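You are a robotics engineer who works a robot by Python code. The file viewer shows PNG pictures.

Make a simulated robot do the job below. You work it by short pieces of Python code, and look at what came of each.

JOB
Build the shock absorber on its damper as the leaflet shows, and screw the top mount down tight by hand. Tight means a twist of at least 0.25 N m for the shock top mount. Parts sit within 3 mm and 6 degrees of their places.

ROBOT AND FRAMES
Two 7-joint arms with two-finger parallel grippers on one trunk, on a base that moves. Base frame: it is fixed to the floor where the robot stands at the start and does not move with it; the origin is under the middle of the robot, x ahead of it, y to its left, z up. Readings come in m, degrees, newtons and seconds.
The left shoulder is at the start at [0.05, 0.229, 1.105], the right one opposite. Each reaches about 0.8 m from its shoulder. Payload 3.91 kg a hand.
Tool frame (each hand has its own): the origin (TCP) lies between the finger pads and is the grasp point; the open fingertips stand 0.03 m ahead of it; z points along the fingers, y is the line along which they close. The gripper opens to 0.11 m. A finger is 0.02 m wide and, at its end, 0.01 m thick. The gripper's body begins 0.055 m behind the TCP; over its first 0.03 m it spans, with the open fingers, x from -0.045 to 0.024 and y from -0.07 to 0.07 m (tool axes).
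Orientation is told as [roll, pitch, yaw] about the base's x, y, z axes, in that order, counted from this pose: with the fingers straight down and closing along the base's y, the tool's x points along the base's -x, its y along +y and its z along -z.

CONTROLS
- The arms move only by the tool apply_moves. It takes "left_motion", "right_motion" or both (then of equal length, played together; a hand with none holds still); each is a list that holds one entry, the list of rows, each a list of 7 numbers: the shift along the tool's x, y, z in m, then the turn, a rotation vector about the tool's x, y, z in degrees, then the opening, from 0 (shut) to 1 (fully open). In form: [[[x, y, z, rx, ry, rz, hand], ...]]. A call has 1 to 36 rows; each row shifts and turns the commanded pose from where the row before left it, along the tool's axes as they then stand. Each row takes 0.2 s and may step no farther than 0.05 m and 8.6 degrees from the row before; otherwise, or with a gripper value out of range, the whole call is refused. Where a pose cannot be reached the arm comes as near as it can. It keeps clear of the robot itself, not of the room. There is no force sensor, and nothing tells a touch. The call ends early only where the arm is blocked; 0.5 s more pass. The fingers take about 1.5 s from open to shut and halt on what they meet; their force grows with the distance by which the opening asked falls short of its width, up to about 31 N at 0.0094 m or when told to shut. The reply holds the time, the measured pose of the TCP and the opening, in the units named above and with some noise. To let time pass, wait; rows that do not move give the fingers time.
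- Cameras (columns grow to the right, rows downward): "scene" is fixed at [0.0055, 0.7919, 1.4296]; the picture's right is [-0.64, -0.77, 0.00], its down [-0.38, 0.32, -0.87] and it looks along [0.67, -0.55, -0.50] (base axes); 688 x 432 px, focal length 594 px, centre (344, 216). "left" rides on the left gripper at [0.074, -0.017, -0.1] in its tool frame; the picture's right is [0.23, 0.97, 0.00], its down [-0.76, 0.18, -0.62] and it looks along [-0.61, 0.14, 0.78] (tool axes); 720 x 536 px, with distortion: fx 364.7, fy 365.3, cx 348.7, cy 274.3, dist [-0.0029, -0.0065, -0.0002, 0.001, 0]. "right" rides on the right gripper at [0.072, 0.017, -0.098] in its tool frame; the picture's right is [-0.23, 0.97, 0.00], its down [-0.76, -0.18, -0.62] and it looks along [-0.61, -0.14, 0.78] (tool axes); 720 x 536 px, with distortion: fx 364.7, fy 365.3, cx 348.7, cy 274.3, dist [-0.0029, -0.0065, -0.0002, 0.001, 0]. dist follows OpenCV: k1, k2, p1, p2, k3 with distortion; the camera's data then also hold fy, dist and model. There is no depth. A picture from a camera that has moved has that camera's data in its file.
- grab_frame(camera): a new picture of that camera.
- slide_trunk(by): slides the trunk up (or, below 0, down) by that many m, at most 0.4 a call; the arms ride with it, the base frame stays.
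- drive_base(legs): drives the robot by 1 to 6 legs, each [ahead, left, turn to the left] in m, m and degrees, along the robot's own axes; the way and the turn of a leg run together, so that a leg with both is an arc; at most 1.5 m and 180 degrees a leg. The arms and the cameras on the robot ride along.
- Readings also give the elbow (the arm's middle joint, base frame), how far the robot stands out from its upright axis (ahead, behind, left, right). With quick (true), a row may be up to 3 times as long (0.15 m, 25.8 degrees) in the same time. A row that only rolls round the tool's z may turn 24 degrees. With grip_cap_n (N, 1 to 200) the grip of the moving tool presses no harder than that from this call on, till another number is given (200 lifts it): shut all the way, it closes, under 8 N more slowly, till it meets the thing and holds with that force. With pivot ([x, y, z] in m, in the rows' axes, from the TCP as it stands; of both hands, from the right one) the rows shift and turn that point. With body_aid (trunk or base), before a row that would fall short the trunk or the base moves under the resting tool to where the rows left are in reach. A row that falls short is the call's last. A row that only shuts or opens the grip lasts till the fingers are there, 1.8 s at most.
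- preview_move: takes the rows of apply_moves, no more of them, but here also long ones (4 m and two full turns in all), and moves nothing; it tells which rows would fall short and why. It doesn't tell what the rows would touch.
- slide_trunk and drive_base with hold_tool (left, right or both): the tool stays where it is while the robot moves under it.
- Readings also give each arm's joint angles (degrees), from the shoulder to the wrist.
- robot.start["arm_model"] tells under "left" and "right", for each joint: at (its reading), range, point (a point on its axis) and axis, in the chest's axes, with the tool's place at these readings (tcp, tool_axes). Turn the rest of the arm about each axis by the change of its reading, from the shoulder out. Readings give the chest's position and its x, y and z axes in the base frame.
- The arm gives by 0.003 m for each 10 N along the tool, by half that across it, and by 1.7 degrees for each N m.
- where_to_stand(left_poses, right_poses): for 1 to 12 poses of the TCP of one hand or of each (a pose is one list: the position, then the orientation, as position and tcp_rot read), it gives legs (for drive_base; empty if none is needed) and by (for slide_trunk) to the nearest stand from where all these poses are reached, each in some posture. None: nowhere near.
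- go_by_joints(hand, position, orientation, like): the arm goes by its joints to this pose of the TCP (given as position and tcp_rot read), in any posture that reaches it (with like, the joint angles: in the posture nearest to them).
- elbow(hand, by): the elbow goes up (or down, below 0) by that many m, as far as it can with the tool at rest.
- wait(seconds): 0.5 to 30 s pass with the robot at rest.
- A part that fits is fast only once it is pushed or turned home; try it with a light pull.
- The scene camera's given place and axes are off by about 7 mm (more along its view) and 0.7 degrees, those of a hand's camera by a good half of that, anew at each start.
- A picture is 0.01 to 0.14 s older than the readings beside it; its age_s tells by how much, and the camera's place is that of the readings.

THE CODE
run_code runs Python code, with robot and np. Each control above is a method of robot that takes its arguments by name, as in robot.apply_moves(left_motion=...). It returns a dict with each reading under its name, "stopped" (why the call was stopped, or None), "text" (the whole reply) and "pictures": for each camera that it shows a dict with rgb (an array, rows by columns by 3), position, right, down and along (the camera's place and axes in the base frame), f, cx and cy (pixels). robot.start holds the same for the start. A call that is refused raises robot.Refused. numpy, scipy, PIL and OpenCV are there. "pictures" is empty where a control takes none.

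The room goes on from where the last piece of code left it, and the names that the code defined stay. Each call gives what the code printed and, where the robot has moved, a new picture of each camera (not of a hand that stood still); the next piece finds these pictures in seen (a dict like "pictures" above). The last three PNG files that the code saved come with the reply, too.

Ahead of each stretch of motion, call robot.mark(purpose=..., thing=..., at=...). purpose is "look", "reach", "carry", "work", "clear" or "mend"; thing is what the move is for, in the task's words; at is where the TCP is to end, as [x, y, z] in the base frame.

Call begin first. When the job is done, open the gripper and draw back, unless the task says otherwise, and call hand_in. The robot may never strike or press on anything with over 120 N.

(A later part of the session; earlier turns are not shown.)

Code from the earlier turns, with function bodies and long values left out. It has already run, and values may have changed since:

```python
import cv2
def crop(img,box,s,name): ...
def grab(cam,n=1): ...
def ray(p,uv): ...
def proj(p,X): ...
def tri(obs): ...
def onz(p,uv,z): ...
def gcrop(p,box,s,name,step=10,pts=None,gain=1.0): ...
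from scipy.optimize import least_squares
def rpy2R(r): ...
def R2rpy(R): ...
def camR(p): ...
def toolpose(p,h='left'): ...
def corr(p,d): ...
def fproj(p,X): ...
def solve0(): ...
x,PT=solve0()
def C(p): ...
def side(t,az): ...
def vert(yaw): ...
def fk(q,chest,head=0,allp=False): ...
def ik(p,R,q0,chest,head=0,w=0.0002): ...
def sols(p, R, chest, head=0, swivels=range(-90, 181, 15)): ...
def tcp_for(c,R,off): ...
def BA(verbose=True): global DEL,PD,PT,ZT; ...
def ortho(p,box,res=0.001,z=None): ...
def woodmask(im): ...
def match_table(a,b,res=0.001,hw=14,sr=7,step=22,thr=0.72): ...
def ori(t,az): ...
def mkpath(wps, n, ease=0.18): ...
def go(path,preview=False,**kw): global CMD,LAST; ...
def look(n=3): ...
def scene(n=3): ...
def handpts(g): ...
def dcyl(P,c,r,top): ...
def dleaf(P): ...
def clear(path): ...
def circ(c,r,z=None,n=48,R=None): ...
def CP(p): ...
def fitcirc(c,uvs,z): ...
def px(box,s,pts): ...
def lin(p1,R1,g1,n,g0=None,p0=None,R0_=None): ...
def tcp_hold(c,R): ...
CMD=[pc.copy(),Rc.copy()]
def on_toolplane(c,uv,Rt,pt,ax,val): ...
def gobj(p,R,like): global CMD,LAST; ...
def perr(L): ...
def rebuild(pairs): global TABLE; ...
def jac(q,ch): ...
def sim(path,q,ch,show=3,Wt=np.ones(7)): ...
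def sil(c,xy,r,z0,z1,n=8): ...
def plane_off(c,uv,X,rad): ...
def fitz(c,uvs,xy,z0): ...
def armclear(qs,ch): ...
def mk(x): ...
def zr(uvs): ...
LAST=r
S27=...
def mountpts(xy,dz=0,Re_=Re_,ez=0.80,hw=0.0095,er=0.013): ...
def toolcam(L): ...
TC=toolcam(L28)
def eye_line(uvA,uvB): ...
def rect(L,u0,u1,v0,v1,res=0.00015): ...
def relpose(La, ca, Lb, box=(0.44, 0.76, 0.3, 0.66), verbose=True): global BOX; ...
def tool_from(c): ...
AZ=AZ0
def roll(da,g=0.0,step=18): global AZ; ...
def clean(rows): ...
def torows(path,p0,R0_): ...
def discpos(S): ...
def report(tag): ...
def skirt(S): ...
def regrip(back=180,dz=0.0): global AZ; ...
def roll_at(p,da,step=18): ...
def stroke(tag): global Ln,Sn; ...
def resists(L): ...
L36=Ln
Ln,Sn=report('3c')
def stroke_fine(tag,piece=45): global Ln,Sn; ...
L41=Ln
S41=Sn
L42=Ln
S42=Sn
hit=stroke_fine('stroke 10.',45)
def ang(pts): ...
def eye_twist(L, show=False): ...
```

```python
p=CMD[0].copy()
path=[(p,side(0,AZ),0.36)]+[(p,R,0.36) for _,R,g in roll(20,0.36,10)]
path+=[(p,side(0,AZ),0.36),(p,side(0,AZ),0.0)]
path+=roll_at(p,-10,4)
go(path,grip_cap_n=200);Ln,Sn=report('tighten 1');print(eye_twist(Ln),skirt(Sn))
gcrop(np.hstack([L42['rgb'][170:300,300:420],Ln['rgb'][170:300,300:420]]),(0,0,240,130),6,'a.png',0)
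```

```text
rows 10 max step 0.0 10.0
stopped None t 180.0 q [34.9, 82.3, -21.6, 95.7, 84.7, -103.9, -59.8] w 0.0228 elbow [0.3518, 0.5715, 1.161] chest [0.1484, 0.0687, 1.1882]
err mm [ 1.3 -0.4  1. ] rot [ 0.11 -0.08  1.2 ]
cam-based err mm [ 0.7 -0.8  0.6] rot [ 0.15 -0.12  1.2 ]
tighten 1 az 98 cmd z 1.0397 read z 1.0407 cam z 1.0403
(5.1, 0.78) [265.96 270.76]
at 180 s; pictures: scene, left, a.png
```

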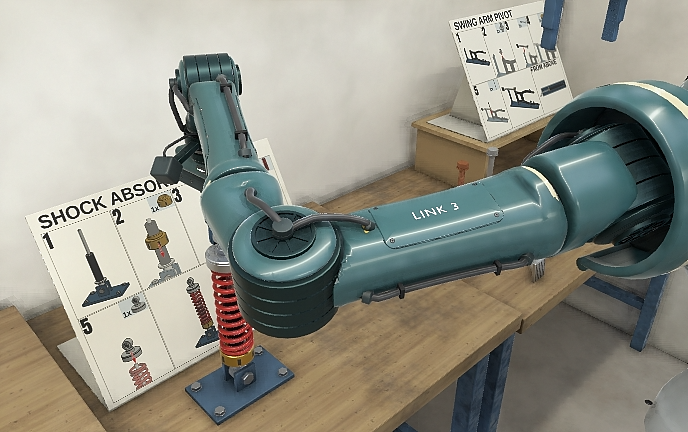

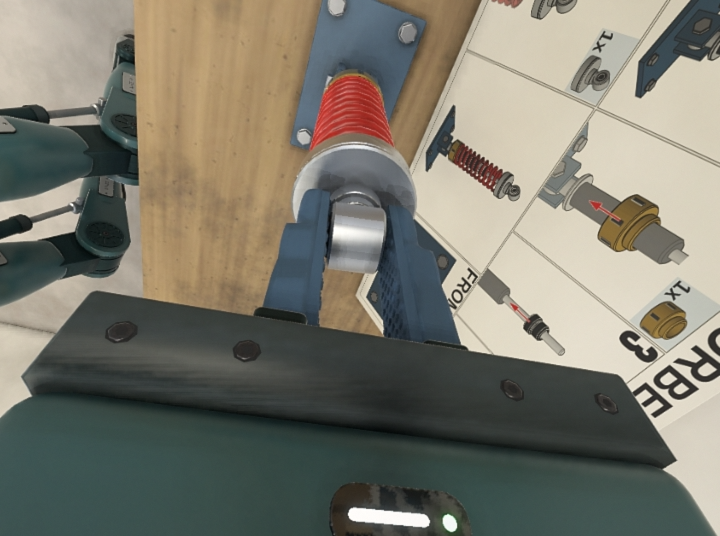

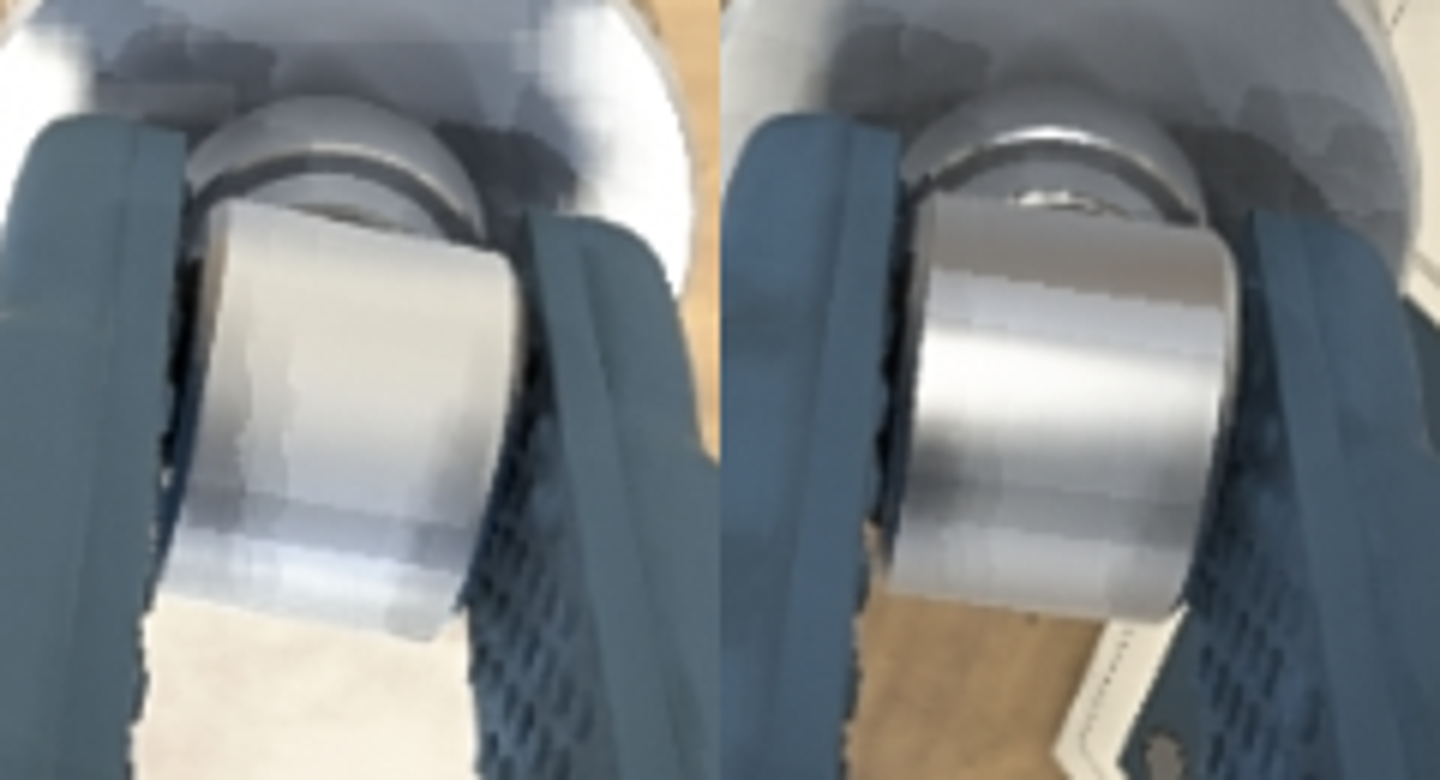

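```python
bs=[PT[k] for k in('b_near_r','b_far_r','b_near_l','b_far_l')]
lv=(bs[2]+bs[3]-bs[0]-bs[1]);PLATE=np.degrees(np.arctan2(lv[1],lv[0]))-90;print('plate short axis',PLATE)
def eye_dir(L):
    Rt,pt=toolpose(L);y=Rt[:,1];return (np.degrees(np.arctan2(y[1],y[0]))+eye_twist(L)[0]+90)%180-90
print('eye axis before',eye_dir(Ln))
L43=Ln
go(roll(-7,0.0,4));Ln,Sn=report('tighten 2');print(eye_twist(Ln),'eye axis',eye_dir(Ln))
gcrop(np.hstack([L43['rgb'][170:300,300:420],Ln['rgb'][170:300,300:420]]),(0,0,240,130),6,'a.png',0)
```

```text
plate short axis 4.1459213992015975
eye axis before 14.296746206891925
rows 3 max step 0.0 3.5
stopped None t 180.9 q [35.0, 82.2, -21.6, 95.5, 84.8, -104.0, -67.0] w 0.0236 elbow [0.3539, 0.5735, 1.1581] chest [0.1473, 0.0688, 1.1894]
err mm [ 1.4 -0.6  1. ] rot [-0.09 -0.2   1.  ]
cam-based err mm [ 0.4 -1.1  1.3] rot [-0.11 -0.03  0.97]
tighten 2 az 91 cmd z 1.0397 read z 1.0407 cam z 1.041
(9.7, 0.18) eye axis 11.670640012922831
at 181 s; pictures: scene, left, a.png
```

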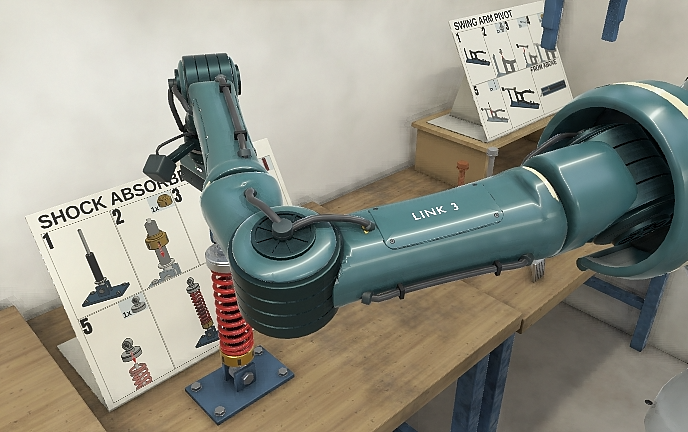

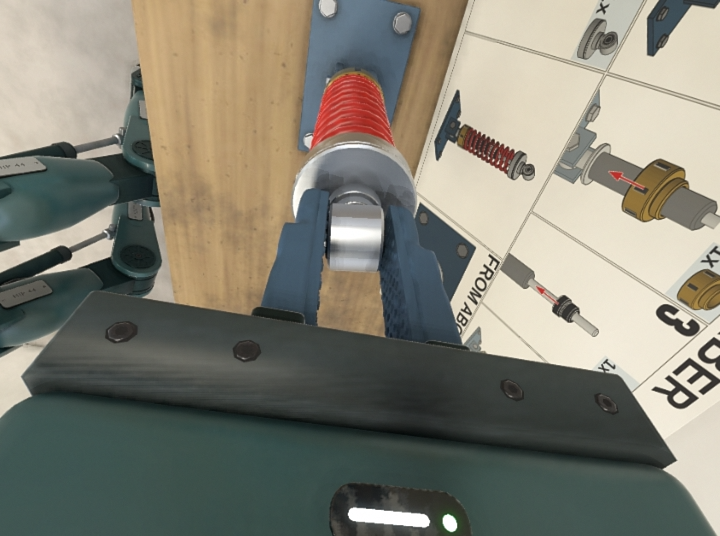

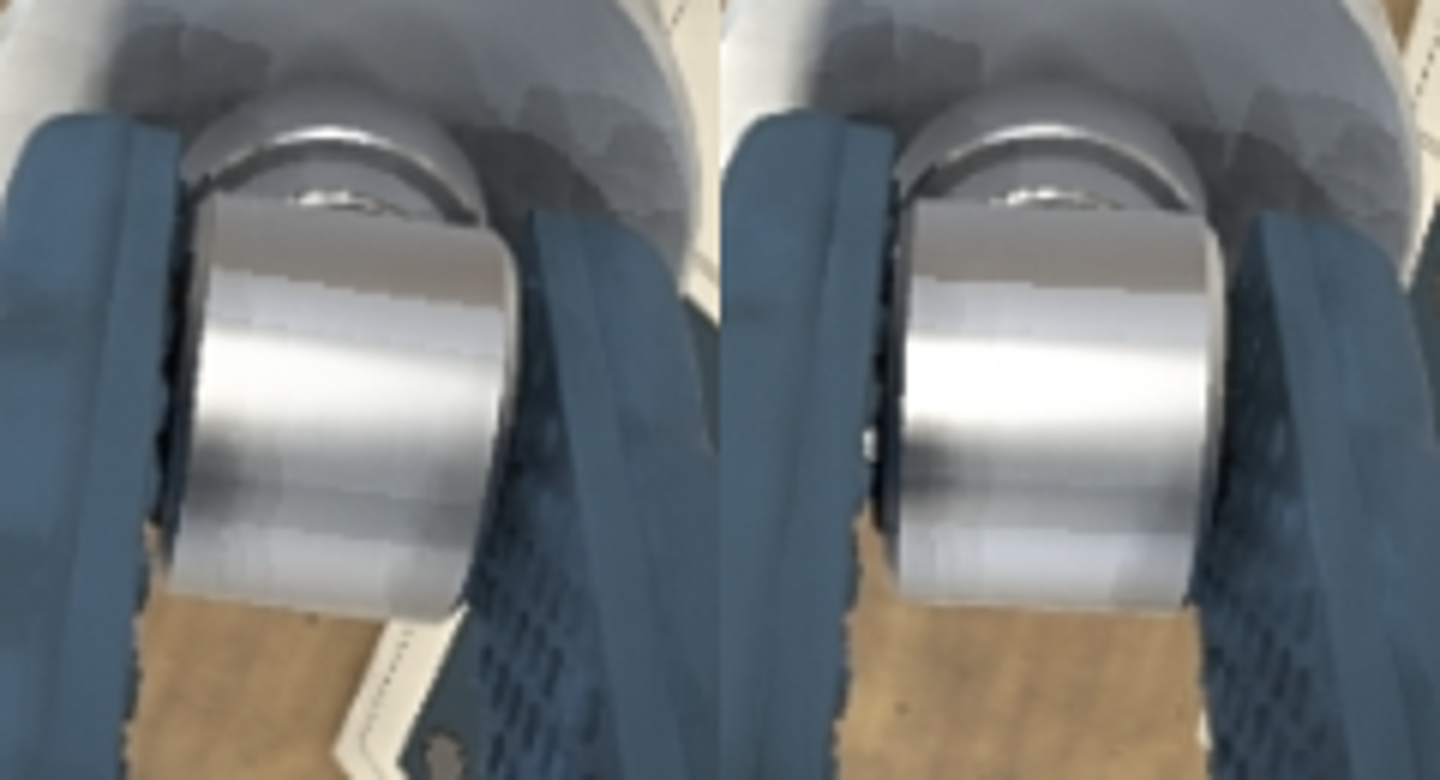

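```python
L44=Ln
go(roll(-8,0.0,4));Ln,Sn=report('tighten 3');print(eye_twist(Ln),'eye axis',eye_dir(Ln))
gcrop(np.hstack([L44['rgb'][170:300,300:420],Ln['rgb'][170:300,300:420]]),(0,0,240,130),6,'a.png',0)
```

```text
rows 3 max step 0.0 4.0
stopped None t 181.8 q [35.1, 82.1, -21.7, 95.5, 84.8, -104.0, -74.8] w 0.0241 elbow [0.3539, 0.5735, 1.1581] chest [0.1471, 0.0686, 1.1894]
err mm [ 1.4 -0.5  1. ] rot [-0.13 -0.29  1.2 ]
cam-based err mm [ 0.3 -0.4  1.5] rot [-0.1  -0.08  1.28]
tighten 3 az 83 cmd z 1.0397 read z 1.0407 cam z 1.0412
(11.1, 0.31) eye axis 5.379070427646965
at 182 s; pictures: scene, left, a.png
```

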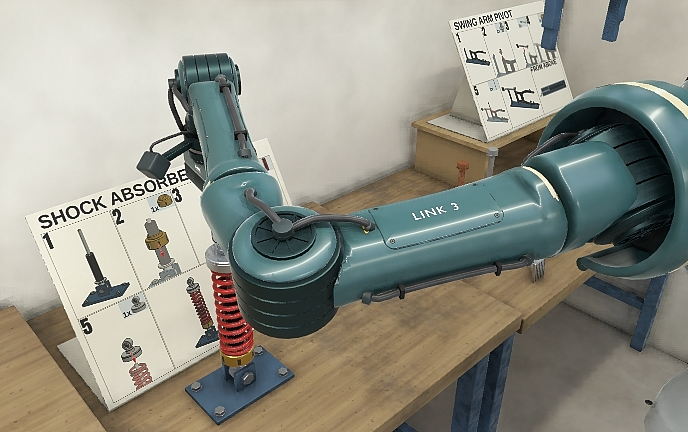

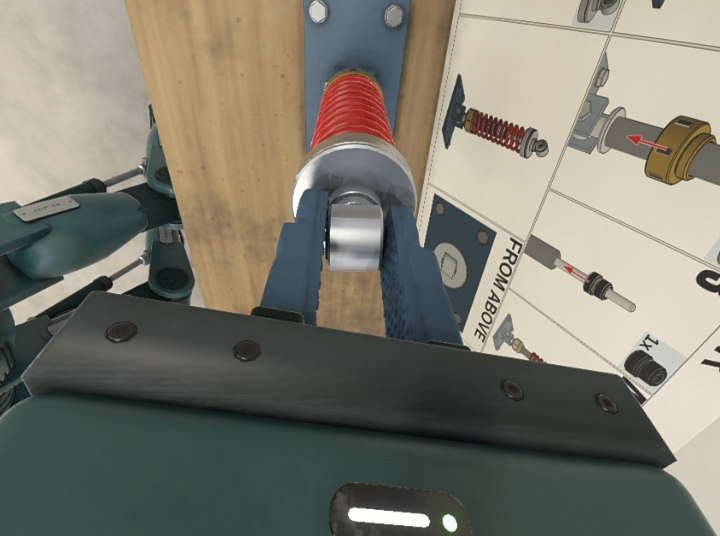

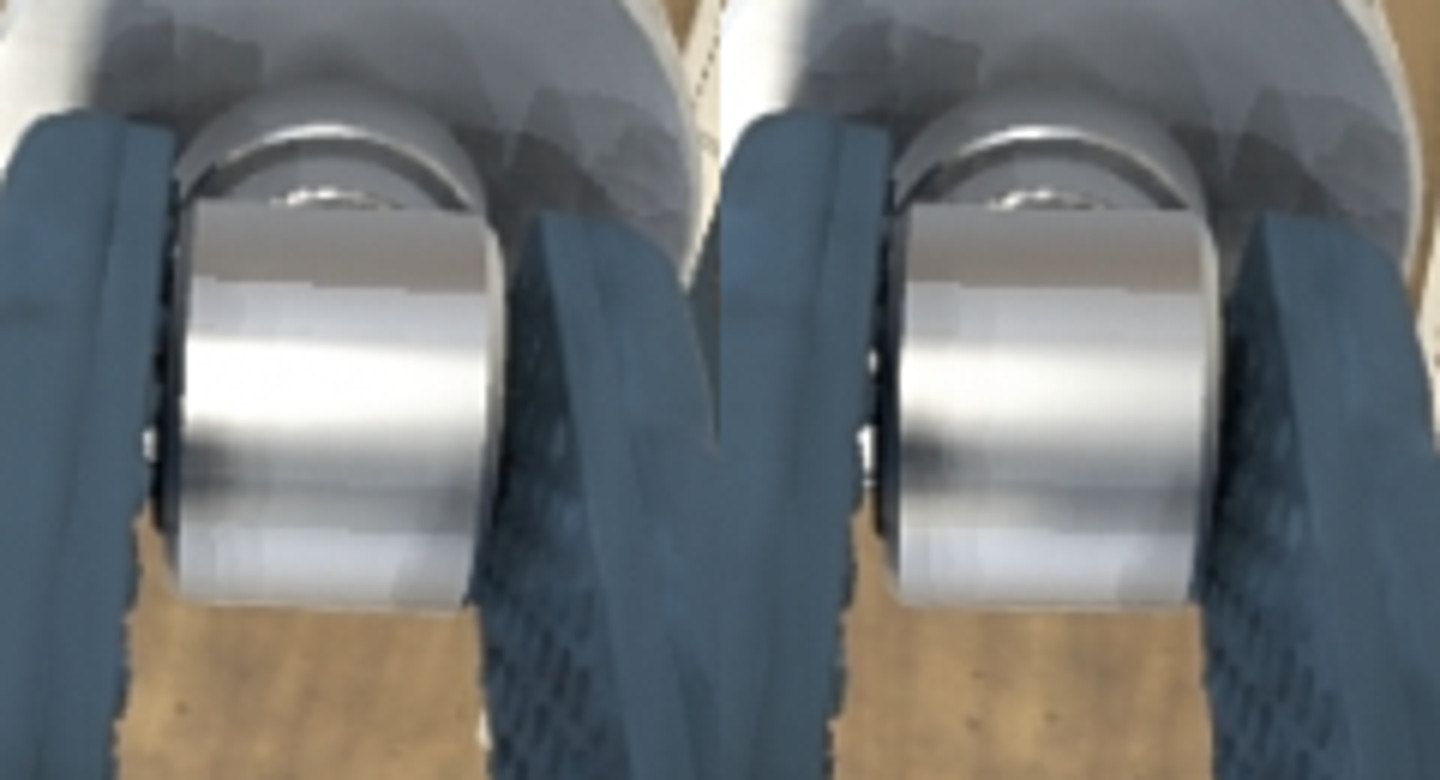

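```python
robot.mark(purpose='clear',thing='shock top mount',at=[0.58,0.36,1.14])
p=CMD[0].copy()
go([(p,side(0,AZ),0.55)]);Ln,Sn=report('released');print(eye_twist(Ln),'eye axis',eye_dir(Ln),skirt(Sn))
gcrop(Ln,(270,40,440,300),4,'a.png',0)
path=mkpath([(0,p,0,AZ,0.55),(0.4,p+[-0.003,-0.005,0.06],0,AZ,0.8),(1,[0.60,0.33,1.12],0,AZ,1.0)],12)
qs=sim(path,LAST['left_joint angles'],LAST['chest position'],4);print(go(path,True)['text'])
```

```text
rows 1 max step 0.0 0.0
stopped None t 182.8 q [35.1, 82.1, -21.7, 95.5, 84.8, -104.0, -76.0] w 0.0602 elbow [0.3539, 0.5735, 1.1581] chest [0.1471, 0.0686, 1.1894]
err mm [ 1.4 -0.6  1. ] rot [-0.12 -0.19  0.2 ]
cam-based err mm [0.6 0.3 0.4] rot [-0.06  0.05  0.11]
released az 83 cmd z 1.0397 read z 1.0407 cam z 1.0401
(12.3, 0.26) eye axis 5.407137088573535 [265.97 270.77]
4 [  48.   80.  -25.   94.   84. -114.  -75.] E [0.37 0.57 1.16] err 0.0
8 [  69.   80.  -45.  100.   91. -115.  -65.] E [0.38 0.56 1.18] err 0.0
12 [  81.   70.  -56.  111.   97. -115.  -43.] E [0.42 0.54 1.18] err 0.0
max joint step [5.7 3.2 5.6 3.5 2.1 3.8 6.8]
rows 12 max step 0.0335 0.0
every row is in reach
every row is in reach
at 183 s; pictures: scene, left, a.png
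```

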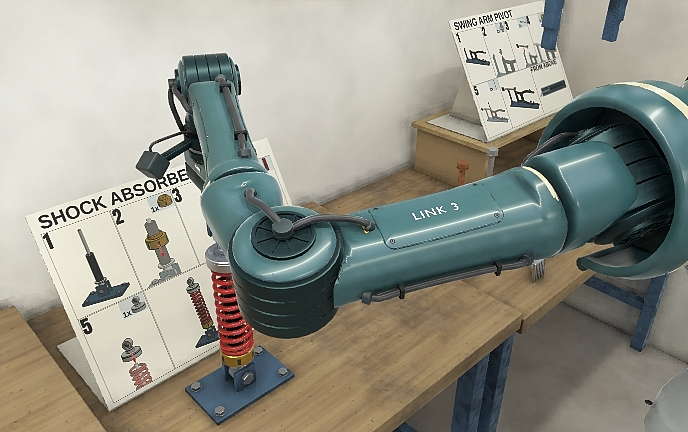

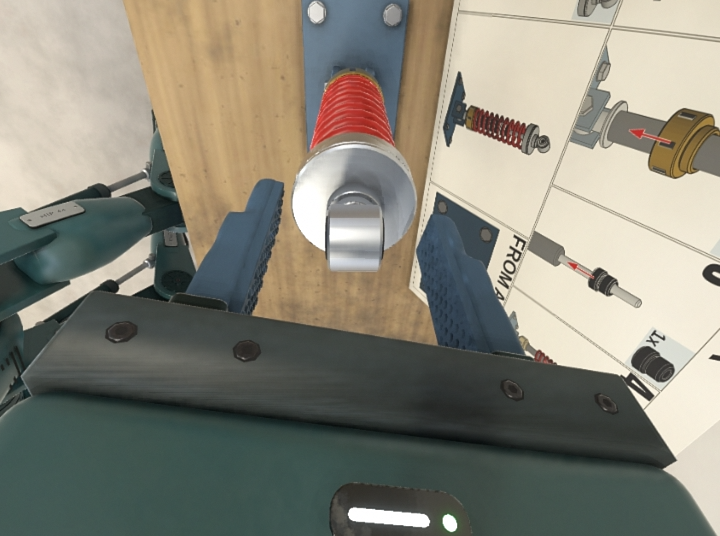

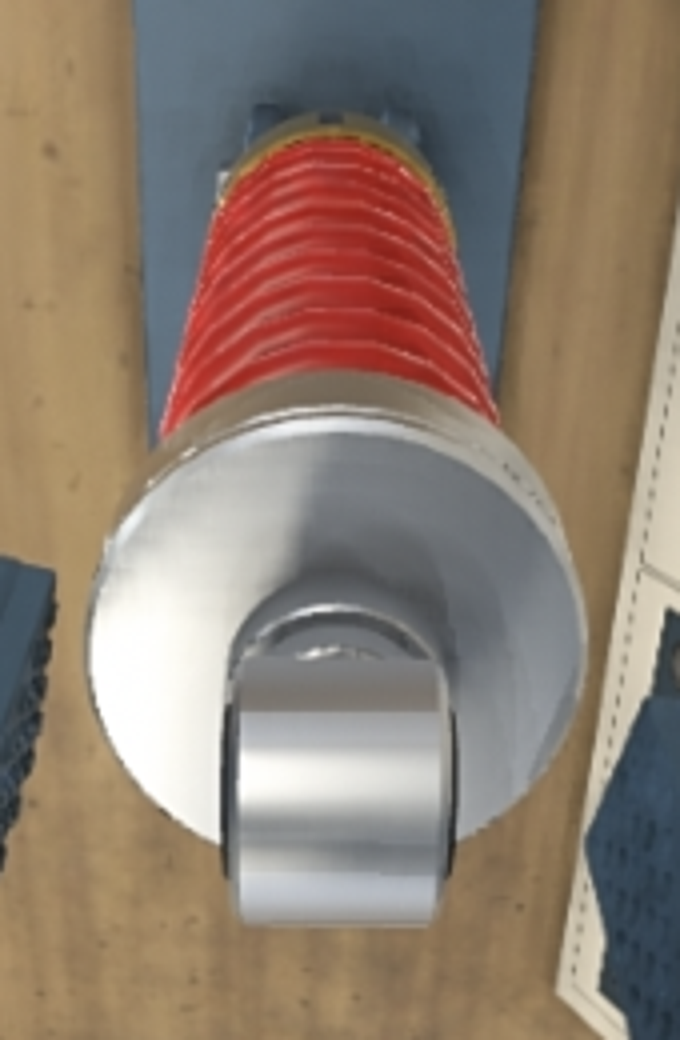

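```python
path=mkpath([(0,p,0,AZ,0.55),(0.36,p+[-0.002,-0.008,0.052],0,AZ,0.8),(1,[0.61,0.31,1.10],0,AZ,1.0)],12)
robot.mark(purpose='clear',thing='shock top mount',at=[0.61,0.31,1.10])
if 'every row' in go(path,True)['text']:
    go(path);Sf=scene(6);Lf=look(3)
    gcrop(Sf,(175,210,305,430),5,'a.png',0)
    gcrop(np.hstack([S27['rgb'][230:380,195:275],Sf['rgb'][230:380,195:275]]),(0,0,160,150),7,'b.png',0)
```

```text
rows 12 max step 0.0346 0.0
every row is in reach
rows 12 max step 0.0346 0.0
stopped None t 185.7 q [81.6, 66.5, -57.9, 109.9, 95.3, -113.9, -41.4] w 0.1093 elbow [0.4417, 0.5238, 1.1666] chest [0.1487, 0.0696, 1.1785]
err mm [ 1.1 -3.4  1.3] rot [-0.21 -0.07 -0.2 ]
at 186 s; pictures: scene, left, a.png, b.png
```

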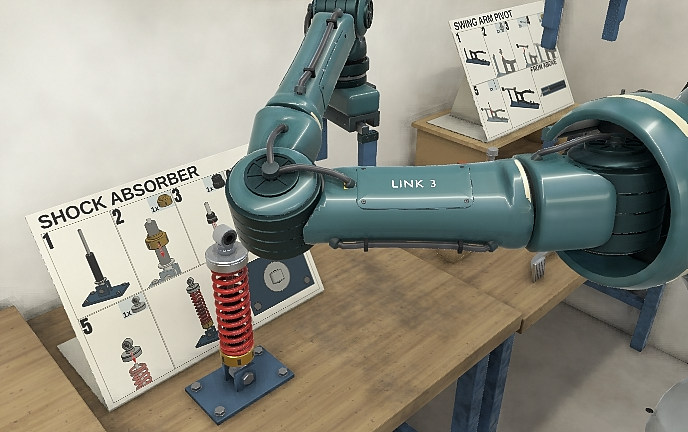

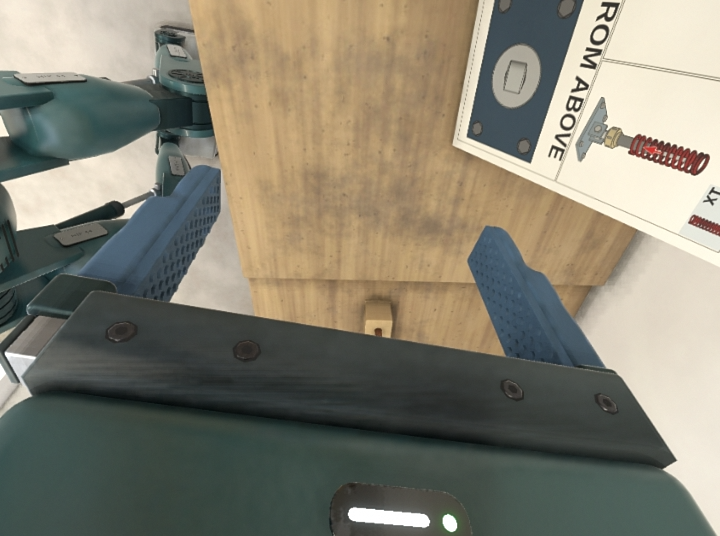

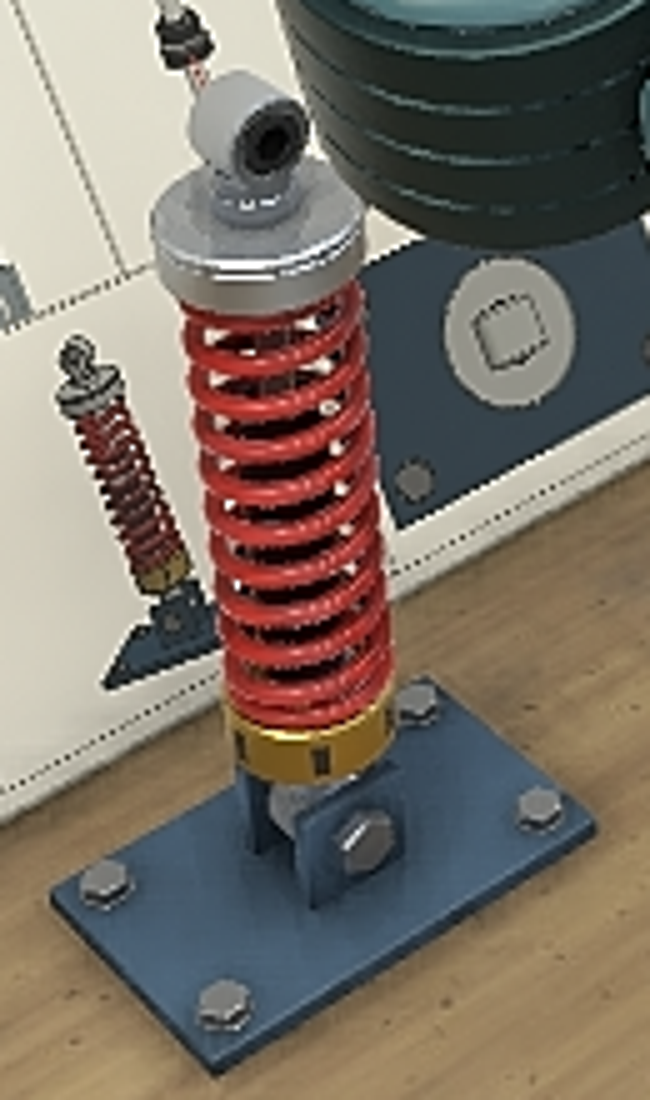

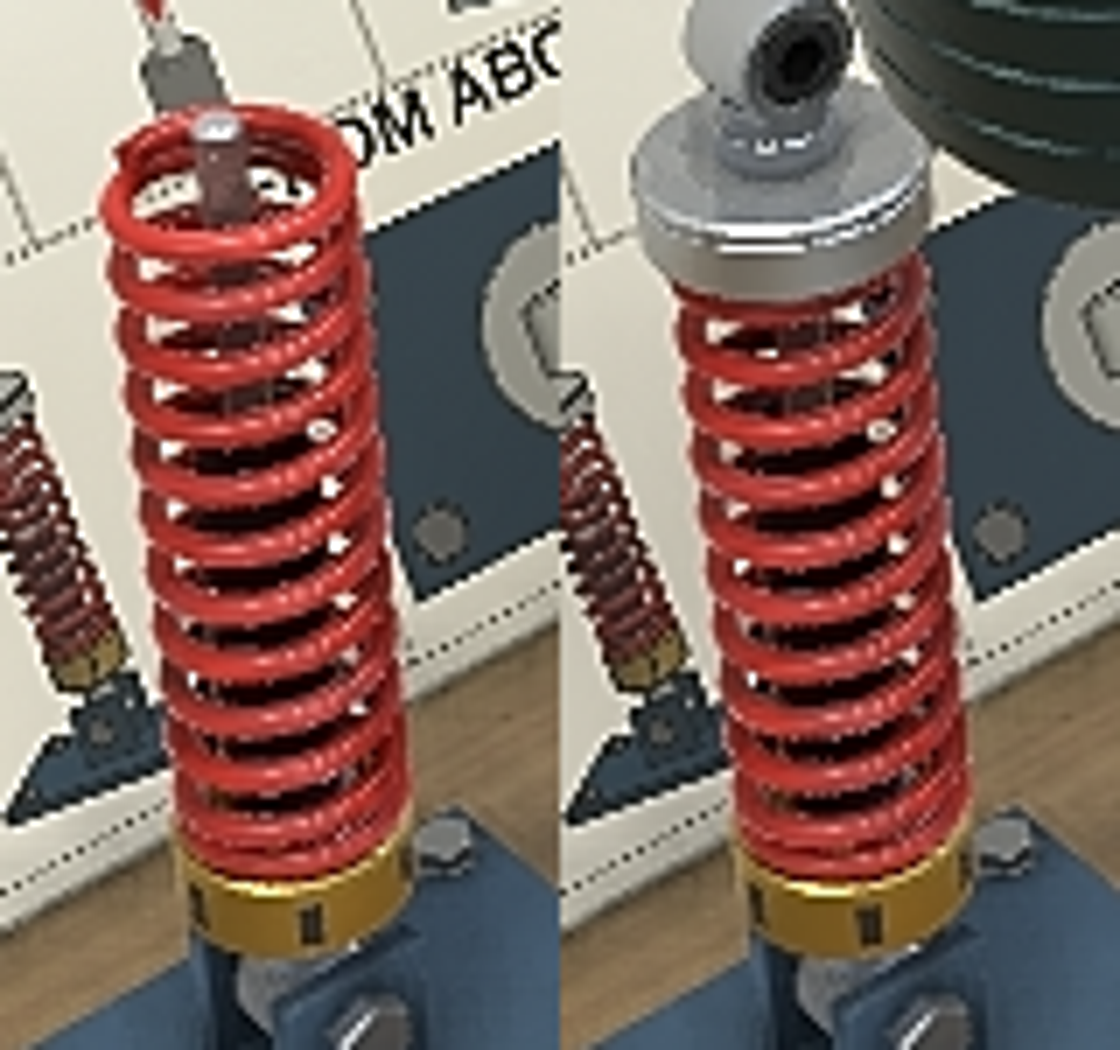

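Request:
hand_in()

```text
Handed in.
```

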